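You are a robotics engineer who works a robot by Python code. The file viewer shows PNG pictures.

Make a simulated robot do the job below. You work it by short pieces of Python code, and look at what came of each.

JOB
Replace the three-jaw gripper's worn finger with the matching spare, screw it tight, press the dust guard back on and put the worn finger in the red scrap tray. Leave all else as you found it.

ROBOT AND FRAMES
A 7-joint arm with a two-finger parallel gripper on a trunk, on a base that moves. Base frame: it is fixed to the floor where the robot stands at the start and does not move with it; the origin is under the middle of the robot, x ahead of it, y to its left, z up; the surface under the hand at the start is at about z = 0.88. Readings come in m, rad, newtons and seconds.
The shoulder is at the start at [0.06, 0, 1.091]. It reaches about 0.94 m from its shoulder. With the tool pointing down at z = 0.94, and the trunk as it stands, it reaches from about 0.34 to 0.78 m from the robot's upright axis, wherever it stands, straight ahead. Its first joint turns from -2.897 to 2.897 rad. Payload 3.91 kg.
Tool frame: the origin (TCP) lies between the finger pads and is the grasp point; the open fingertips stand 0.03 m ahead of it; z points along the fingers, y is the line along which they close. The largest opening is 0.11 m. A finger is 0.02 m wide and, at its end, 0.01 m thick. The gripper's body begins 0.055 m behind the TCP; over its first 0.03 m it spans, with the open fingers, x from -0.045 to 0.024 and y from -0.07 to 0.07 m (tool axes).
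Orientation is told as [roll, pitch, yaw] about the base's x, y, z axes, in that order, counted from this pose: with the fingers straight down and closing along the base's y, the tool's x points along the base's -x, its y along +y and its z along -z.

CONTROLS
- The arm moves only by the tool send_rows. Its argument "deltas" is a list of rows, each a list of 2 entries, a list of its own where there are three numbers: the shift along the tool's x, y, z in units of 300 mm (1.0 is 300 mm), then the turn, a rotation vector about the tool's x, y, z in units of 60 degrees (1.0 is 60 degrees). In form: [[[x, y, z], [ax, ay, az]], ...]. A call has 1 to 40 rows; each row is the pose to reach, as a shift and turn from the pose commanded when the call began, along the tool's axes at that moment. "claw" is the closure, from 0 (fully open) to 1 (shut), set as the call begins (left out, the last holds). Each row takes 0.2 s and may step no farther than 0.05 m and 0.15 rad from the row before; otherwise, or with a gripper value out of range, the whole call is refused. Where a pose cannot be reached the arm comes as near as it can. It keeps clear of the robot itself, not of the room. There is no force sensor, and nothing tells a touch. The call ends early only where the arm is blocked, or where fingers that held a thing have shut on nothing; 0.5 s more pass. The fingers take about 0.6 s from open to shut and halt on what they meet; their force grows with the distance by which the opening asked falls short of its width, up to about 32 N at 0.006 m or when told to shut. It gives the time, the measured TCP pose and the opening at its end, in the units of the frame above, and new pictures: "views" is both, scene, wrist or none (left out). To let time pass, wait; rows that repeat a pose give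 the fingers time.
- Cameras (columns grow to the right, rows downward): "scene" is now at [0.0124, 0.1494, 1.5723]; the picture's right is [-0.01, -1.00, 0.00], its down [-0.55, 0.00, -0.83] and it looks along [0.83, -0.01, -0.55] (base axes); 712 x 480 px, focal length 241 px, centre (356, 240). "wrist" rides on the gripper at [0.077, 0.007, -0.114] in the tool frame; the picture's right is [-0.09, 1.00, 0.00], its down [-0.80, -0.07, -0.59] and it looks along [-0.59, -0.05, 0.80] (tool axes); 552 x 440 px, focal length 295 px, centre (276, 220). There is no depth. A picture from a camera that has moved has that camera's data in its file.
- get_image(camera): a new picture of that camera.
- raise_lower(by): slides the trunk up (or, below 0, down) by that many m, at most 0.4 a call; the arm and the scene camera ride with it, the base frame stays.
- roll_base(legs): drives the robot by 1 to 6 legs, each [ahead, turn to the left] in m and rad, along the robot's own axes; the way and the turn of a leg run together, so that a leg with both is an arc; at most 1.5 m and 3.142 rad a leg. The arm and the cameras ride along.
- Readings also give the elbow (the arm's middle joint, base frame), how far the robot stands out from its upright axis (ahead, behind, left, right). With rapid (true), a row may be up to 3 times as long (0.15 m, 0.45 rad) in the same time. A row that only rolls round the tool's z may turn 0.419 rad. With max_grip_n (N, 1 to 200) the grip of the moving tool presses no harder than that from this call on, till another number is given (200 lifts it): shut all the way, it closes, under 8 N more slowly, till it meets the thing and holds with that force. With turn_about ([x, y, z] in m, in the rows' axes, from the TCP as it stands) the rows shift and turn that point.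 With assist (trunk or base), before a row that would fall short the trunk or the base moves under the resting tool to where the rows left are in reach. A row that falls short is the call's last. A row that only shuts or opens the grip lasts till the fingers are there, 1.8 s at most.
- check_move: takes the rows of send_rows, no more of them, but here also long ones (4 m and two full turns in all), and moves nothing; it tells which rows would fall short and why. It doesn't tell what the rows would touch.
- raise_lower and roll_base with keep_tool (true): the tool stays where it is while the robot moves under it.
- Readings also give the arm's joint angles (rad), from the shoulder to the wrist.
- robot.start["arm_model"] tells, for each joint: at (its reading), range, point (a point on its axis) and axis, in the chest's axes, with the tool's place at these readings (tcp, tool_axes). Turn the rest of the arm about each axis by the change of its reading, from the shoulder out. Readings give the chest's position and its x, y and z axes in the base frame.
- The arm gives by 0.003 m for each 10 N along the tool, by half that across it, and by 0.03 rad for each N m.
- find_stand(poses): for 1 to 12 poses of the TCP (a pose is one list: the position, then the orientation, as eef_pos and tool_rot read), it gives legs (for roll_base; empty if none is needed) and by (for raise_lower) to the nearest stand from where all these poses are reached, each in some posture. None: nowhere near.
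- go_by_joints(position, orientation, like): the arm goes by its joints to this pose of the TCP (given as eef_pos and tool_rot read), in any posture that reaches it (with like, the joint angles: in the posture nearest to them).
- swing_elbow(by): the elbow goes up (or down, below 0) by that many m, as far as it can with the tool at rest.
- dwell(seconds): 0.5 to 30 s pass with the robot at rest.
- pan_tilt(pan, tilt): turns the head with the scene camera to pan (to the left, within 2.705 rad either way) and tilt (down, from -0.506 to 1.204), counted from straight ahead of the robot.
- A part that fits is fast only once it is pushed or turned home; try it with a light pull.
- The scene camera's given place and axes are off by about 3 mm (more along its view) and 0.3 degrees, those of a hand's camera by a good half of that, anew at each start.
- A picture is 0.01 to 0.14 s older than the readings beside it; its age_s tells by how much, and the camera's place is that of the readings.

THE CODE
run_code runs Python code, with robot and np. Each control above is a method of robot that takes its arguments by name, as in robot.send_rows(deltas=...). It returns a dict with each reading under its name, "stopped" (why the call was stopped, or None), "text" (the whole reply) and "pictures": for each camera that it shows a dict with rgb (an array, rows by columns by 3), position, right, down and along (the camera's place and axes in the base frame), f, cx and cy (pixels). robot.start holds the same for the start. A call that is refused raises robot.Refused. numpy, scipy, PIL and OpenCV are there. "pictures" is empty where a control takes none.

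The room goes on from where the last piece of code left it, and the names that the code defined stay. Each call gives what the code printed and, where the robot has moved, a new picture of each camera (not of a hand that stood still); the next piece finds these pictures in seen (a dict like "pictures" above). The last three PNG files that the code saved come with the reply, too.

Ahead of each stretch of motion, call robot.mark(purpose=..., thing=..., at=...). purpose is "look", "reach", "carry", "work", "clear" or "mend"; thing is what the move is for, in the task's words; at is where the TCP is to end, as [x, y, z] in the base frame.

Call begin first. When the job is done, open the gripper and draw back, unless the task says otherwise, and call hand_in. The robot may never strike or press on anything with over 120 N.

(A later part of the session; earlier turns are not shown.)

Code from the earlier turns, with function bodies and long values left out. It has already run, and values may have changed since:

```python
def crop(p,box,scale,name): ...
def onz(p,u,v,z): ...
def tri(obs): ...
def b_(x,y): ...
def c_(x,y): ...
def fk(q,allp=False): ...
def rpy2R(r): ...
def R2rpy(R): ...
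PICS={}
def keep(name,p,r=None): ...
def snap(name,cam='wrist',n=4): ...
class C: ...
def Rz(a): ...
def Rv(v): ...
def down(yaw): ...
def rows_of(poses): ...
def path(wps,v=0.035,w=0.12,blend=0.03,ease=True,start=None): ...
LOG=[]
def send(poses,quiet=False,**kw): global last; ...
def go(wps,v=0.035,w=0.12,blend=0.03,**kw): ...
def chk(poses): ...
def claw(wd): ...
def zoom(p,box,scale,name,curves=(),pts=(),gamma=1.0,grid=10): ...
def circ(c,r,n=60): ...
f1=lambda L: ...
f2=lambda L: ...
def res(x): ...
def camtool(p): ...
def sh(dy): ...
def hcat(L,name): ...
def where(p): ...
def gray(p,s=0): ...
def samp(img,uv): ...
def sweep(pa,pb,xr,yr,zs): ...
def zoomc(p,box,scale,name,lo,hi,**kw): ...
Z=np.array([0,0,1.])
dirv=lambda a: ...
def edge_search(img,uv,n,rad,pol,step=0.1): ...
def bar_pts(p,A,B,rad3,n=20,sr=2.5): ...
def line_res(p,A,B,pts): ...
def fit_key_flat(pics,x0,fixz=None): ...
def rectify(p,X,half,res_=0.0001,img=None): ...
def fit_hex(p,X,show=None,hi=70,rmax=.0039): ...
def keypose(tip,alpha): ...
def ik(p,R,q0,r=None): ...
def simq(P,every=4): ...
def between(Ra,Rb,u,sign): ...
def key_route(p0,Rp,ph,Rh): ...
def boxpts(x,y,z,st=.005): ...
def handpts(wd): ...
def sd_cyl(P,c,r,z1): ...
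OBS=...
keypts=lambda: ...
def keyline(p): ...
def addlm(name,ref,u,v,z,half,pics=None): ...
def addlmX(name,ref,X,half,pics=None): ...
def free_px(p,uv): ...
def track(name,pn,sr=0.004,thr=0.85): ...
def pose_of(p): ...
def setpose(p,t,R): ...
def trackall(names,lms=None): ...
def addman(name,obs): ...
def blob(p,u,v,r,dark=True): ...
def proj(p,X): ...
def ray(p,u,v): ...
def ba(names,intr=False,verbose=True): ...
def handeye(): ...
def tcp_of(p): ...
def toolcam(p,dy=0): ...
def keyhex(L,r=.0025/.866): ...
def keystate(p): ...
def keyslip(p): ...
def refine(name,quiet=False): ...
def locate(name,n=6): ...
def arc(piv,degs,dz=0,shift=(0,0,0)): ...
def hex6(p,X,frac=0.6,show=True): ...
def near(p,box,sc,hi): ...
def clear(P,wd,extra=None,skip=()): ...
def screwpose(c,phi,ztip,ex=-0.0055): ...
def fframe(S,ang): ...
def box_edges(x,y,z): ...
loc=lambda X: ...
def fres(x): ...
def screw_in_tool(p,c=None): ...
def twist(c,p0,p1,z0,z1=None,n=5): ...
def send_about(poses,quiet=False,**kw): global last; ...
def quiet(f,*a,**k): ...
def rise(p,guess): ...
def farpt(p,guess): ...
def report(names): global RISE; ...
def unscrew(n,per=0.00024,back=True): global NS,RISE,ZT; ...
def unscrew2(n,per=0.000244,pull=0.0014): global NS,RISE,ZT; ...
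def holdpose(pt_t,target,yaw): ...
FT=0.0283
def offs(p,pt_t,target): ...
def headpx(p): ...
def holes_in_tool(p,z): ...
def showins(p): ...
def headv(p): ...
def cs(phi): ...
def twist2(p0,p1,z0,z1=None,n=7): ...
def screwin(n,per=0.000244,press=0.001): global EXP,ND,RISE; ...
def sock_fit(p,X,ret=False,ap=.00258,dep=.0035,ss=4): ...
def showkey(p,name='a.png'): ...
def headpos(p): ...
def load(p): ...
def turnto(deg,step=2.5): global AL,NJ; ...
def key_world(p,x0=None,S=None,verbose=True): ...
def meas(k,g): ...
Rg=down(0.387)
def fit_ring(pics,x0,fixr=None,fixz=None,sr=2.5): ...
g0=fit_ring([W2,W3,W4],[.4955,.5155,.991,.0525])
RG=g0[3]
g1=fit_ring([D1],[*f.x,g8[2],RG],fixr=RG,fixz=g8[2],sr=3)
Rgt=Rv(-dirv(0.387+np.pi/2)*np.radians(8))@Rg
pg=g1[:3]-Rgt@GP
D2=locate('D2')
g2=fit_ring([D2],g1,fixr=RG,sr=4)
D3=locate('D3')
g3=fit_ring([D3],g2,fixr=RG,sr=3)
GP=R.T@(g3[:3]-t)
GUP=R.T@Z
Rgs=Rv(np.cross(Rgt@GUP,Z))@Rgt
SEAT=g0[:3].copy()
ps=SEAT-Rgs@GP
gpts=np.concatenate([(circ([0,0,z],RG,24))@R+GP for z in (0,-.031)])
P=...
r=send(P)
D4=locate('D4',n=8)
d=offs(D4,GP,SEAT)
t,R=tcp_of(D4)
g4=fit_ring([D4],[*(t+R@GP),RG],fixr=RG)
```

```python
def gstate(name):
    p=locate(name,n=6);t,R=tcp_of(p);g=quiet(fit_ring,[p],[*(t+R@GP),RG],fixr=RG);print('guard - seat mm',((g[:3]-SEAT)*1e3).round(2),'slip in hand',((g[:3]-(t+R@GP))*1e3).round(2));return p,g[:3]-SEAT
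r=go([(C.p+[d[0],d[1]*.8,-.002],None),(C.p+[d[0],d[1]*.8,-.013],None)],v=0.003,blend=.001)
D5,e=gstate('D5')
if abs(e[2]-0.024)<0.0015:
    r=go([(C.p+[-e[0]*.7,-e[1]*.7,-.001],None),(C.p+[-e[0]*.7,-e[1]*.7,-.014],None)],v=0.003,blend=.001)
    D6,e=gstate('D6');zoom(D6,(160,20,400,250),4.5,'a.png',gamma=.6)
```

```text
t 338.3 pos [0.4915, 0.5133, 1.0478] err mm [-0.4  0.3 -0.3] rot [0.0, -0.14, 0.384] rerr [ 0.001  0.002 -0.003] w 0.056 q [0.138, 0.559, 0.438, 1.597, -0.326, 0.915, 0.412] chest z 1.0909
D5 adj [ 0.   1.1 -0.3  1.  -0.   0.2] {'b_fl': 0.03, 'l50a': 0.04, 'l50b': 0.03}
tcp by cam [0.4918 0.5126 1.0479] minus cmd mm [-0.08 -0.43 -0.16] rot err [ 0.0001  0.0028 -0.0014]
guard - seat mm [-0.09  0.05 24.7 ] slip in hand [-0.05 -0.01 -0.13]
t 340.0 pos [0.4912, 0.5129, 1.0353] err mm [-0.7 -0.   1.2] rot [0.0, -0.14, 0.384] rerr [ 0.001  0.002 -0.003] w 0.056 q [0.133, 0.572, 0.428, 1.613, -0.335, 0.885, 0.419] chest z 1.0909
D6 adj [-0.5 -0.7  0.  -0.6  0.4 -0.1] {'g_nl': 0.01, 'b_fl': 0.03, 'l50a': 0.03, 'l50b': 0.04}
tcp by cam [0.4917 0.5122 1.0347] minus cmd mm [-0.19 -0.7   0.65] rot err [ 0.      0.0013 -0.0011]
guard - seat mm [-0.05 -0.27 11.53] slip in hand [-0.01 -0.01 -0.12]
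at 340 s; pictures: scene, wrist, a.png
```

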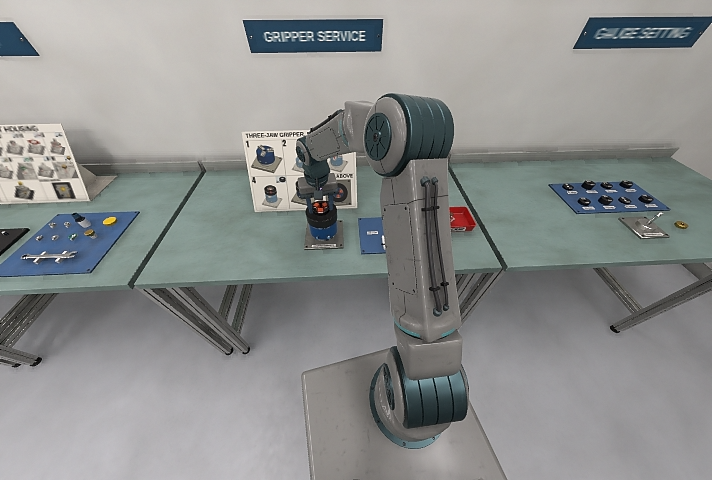

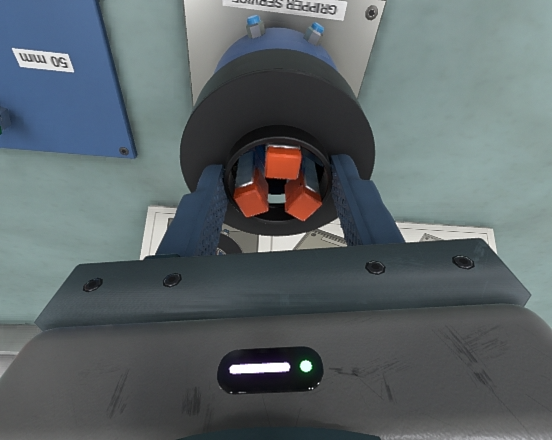

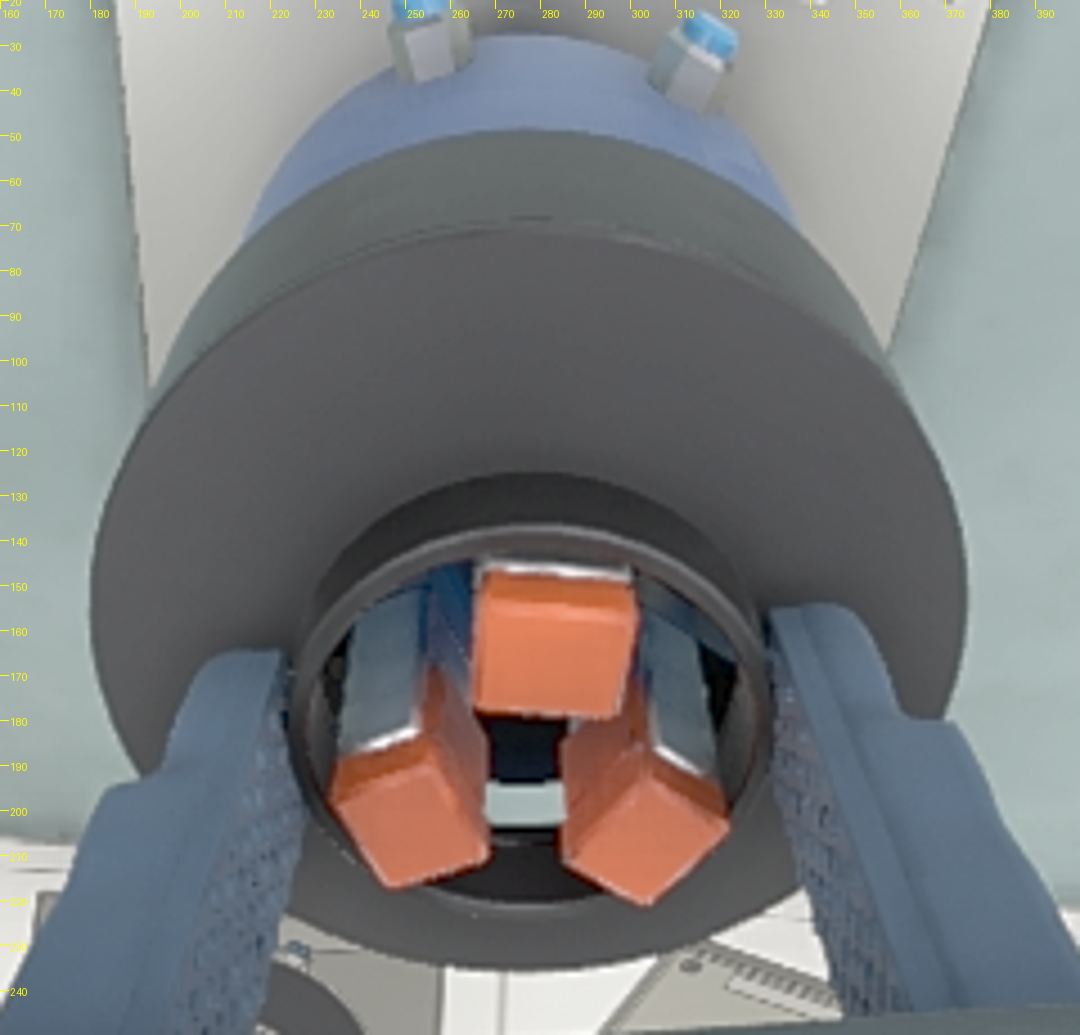

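```python
pxy=np.array([C.p[0]+0.00005,C.p[1]+0.0002]);zs=C.p[2]-0.0115
robot.mark(purpose='work',thing='dust guard',at=[*pxy,zs-0.003])
r=go([([*pxy,zs-0.003],None)],v=0.003)
p,d=gstate('D7')
snap('S_D7','scene')
```

```text
t 341.4 pos [0.4916, 0.5125, 1.0231] err mm [-0.4 -0.6  3.5] rot [0.0, -0.141, 0.384] rerr [ 0.001  0.001 -0.003] w 0.056 q [0.126, 0.588, 0.419, 1.623, -0.344, 0.859, 0.426] chest z 1.091
D7 adj [-0.9 -0.3 -0.  -0.2  0.7 -0.1] {'g_nl': 0.0, 'b_fl': 0.03, 'l50b': 0.03}
tcp by cam [0.4917 0.5129 1.0229] minus cmd mm [-0.24 -0.29  3.32] rot err [-0.0017  0.0008 -0.0011]
guard - seat mm [-0.05  0.28 -0.31] slip in hand [-0.02 -0.03 -0.13]
at 341 s; pictures: scene, wrist
```

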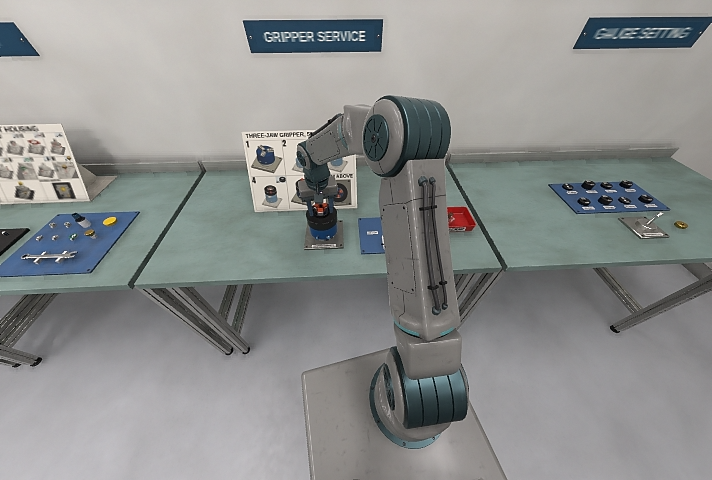

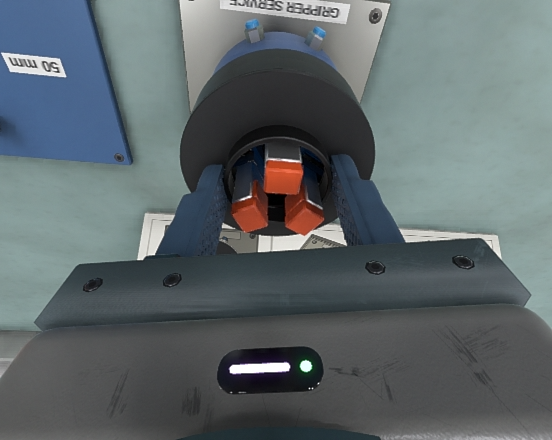

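```python
robot.mark(purpose='work',thing='dust guard',at=[*pxy,1.0229])
r=go([([*pxy,zs-0.008],None)],v=0.003)
p,d=gstate('D8')
```

```text
t 342.2 pos [0.4915, 0.5125, 1.0231] err mm [-0.5 -0.6  8.5] rot [-0.001, -0.145, 0.384] rerr [ 0.002 -0.003 -0.003] w 0.056 q [0.124, 0.588, 0.419, 1.625, -0.344, 0.855, 0.428] chest z 1.0918
D8 adj [ 1.3  0.2  0.1 -0.4 -0.8  1.9] {'g_nl': 0.02, 'b_fl': 0.06, 'l50b': 0.03}
tcp by cam [0.4916 0.5126 1.0231] minus cmd mm [-0.34 -0.52  8.48] rot err [ 0.0014 -0.0029 -0.0014]
guard - seat mm [-0.03  0.16 -0.09] slip in hand [-0.01 -0.01 -0.08]
at 342 s; pictures: scene, wrist
```

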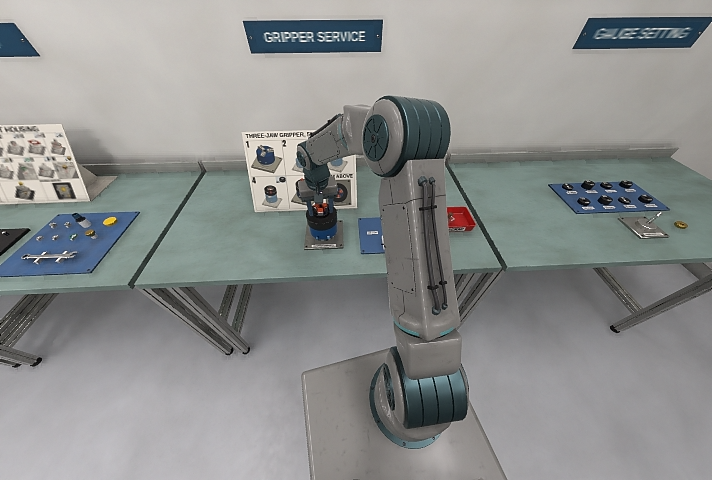

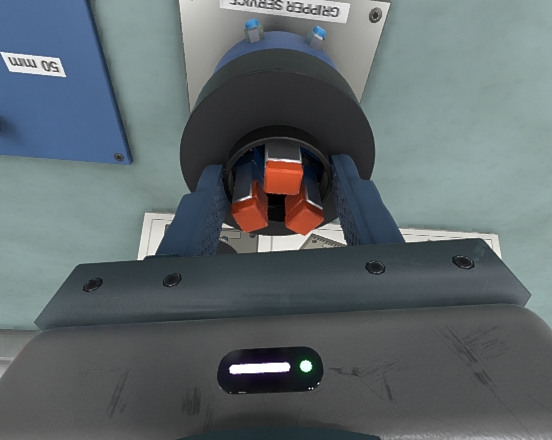

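```python
for l in LOG[-5:]: print(l[0], l[2]['eef_pos'])
robot.mark(purpose='work',thing='dust guard',at=[*pxy,1.0245])
r=go([([*pxy,1.0245],None)],v=0.003)
p,d=gstate('D9')
```

```text
[0.4917 0.5125 1.0611] [0.491, 0.5119, 1.0612]
[0.4919 0.513  1.0481] [0.4915, 0.5133, 1.0478]
[0.4919 0.5129 1.0341] [0.4912, 0.5129, 1.0353]
[0.492  0.5131 1.0196] [0.4916, 0.5125, 1.0231]
[0.492  0.5131 1.0146] [0.4915, 0.5125, 1.0231]
t 343.5 pos [0.4915, 0.5125, 1.0231] err mm [-0.5 -0.6 -1.4] rot [0.0, -0.142, 0.383] rerr [ 0.002  0.    -0.004] w 0.056 q [0.126, 0.585, 0.417, 1.627, -0.342, 0.857, 0.426] chest z 1.0908
D9 adj [ 0.7  1.6 -0.7  0.9 -0.   0.8] {'g_nl': 0.01, 'b_fl': 0.05, 'l50b': 0.02}
tcp by cam [0.4918 0.5124 1.0232] minus cmd mm [-0.17 -0.78 -1.32] rot err [ 0.0017 -0.0001 -0.0014]
guard - seat mm [ 0.01 -0.08 -0.01] slip in hand [-0.06 -0.   -0.1 ]
at 344 s; pictures: scene, wrist
```

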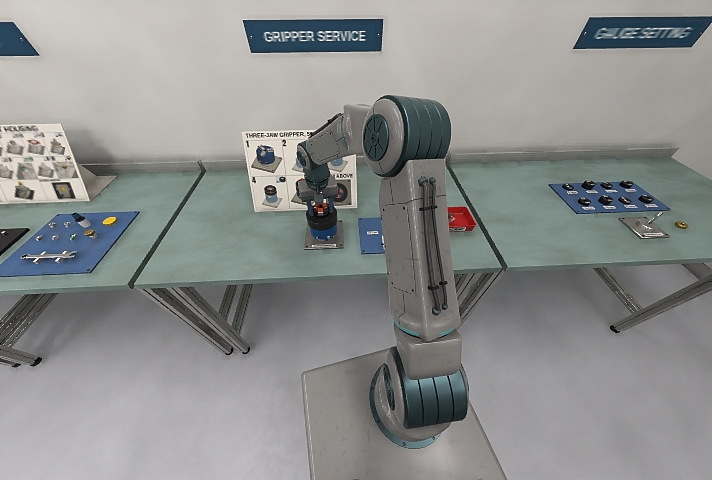

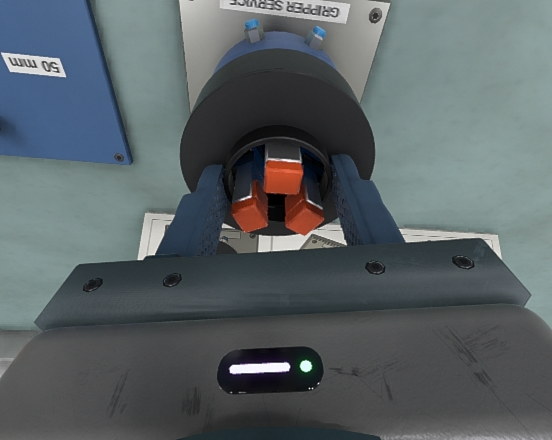

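```python
back=-np.array([np.cos(0.387),np.sin(0.387),0])
p1=np.array([*pxy,1.125]);p2=p1+back*0.06+[0,0,0.04]
poses=path([(p1,None),(p2,None)],v=0.03)
print(chk(poses))
robot.mark(purpose='clear',thing='dust guard',at=list(p2))
r=send([(C.p,C.R)],claw=claw(0.085))
if r['gripper_width']>0.07:
    r=send(poses,claw=0.0)
else: print('not open yet')
```

```text
every row is in reach
None
t 344.1 pos [0.4923, 0.5131, 1.025] err mm [ 0.3 -0.   0.5] rot [0.0, -0.142, 0.383] rerr [ 0.002  0.    -0.004] w 0.085 q [0.126, 0.585, 0.417, 1.625, -0.34, 0.859, 0.426] chest z 1.091
t 346.0 pos [0.4379, 0.4909, 1.1652] err mm [1.5 0.4 0.2] rot [0.0, -0.142, 0.383] rerr [ 0.002  0.    -0.004] w 0.1097 q [0.185, 0.297, 0.473, 1.632, -0.19, 1.11, 0.337] chest z 1.091
at 346 s; pictures: scene, wrist
```

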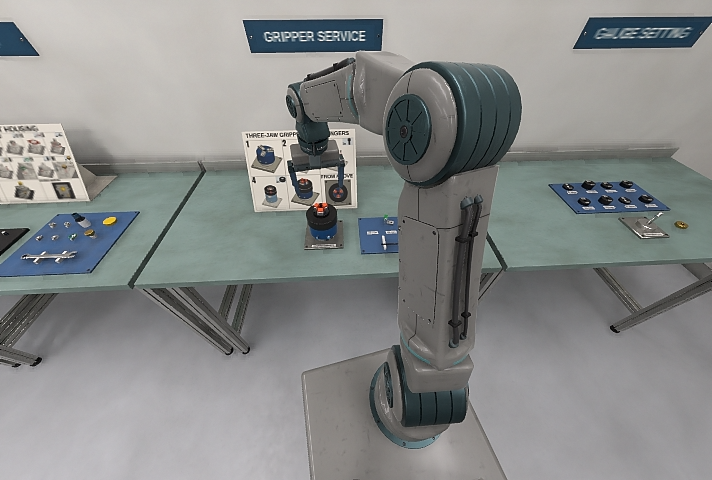

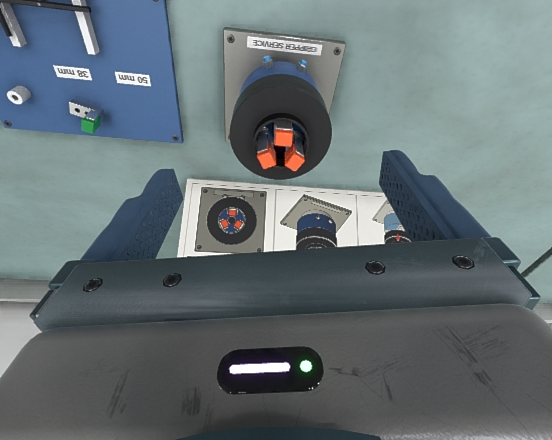

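```python
p=locate('F1',n=6)
g=quiet(fit_ring,[p],[*SEAT,RG],fixr=RG);print('guard - seat mm',((g[:3]-SEAT)*1e3).round(2))
from PIL import Image
im=Image.fromarray(np.asarray(p['rgb']).astype(np.uint8)).crop((0,0,360,200)).resize((1440,800),Image.LANCZOS);im.save('a.png')
s=PICS['S_D7']
im=Image.fromarray(np.asarray(s['rgb']).astype(np.uint8)).crop((420,190,500,250)).resize((960,720),Image.LANCZOS);im.save('b.png')
print([k for k in PICS][-30:])
```

```text
F1 adj [-0.4 -0.   1.5  1.1 -0.8  1.6] {'g_nr': 0.17, 'g_nl': 0.11, 'b_fl': 0.1, 'b_fr': 0.44, 'l50a': 0.05, 'l50b': 0.02, 'l38a': 0.09, 'l38b': 0.1, 'lgb': 0.11, 'lgc': 0.1, 'gh1': 0.16, 'cardBL': 0.09, 'cardBR': 0.13}
tcp by cam [0.4366 0.4892 1.1652] minus cmd mm [ 0.17 -1.33  0.18] rot err [ 0.0026 -0.0019 -0.001 ]
guard - seat mm [-0.13 -0.2   0.01]
['K7', 'K8', 'K9', 'J1', 'J2', 'J3', 'J4', 'J5', 'J6', 'J7', 'J8', 'J9', 'J10', 'J11', 'J12', 'J13', 'J14', 'K10', 'K11', 'D1', 'S5', 'D2', 'D3', 'D4', 'D5', 'D6', 'D7', 'S_D7', 'D8', 'D9']
at 346 s; pictures: a.png, b.png
```

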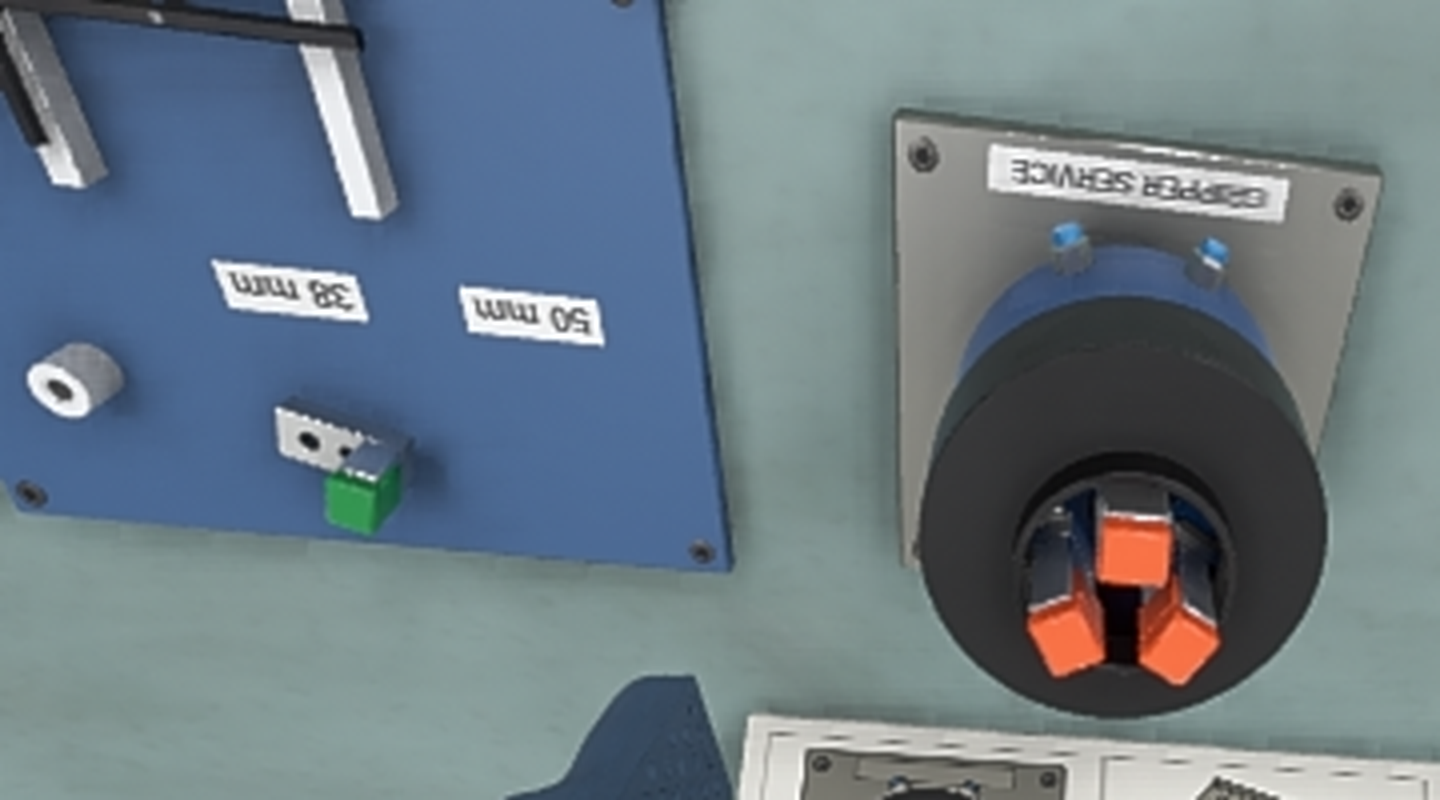

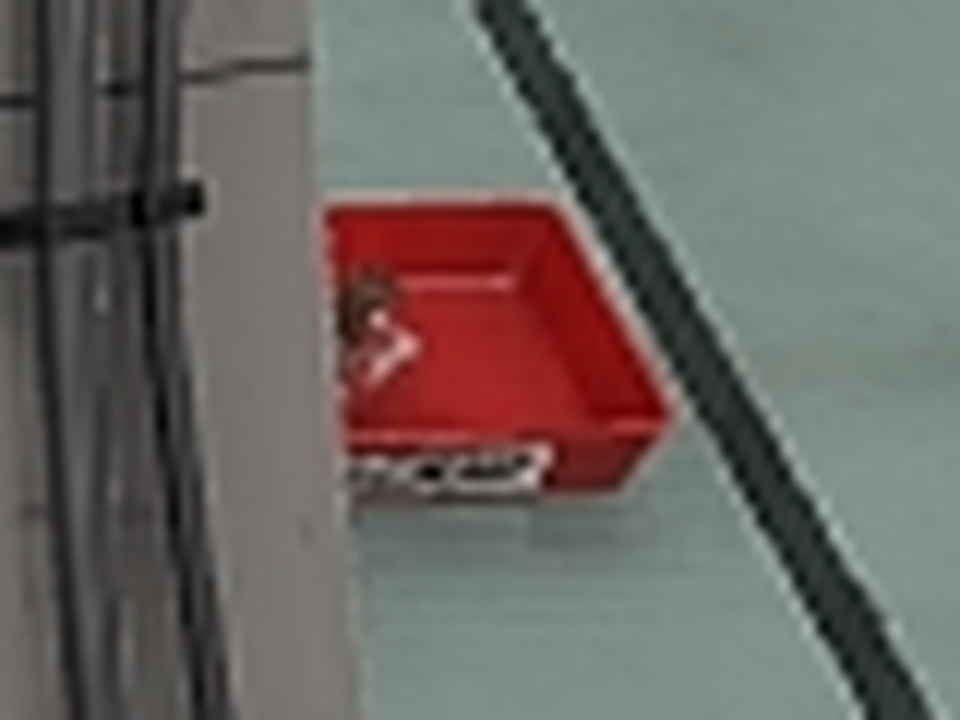

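Request:
hand_in()

```text
Handed in.
```

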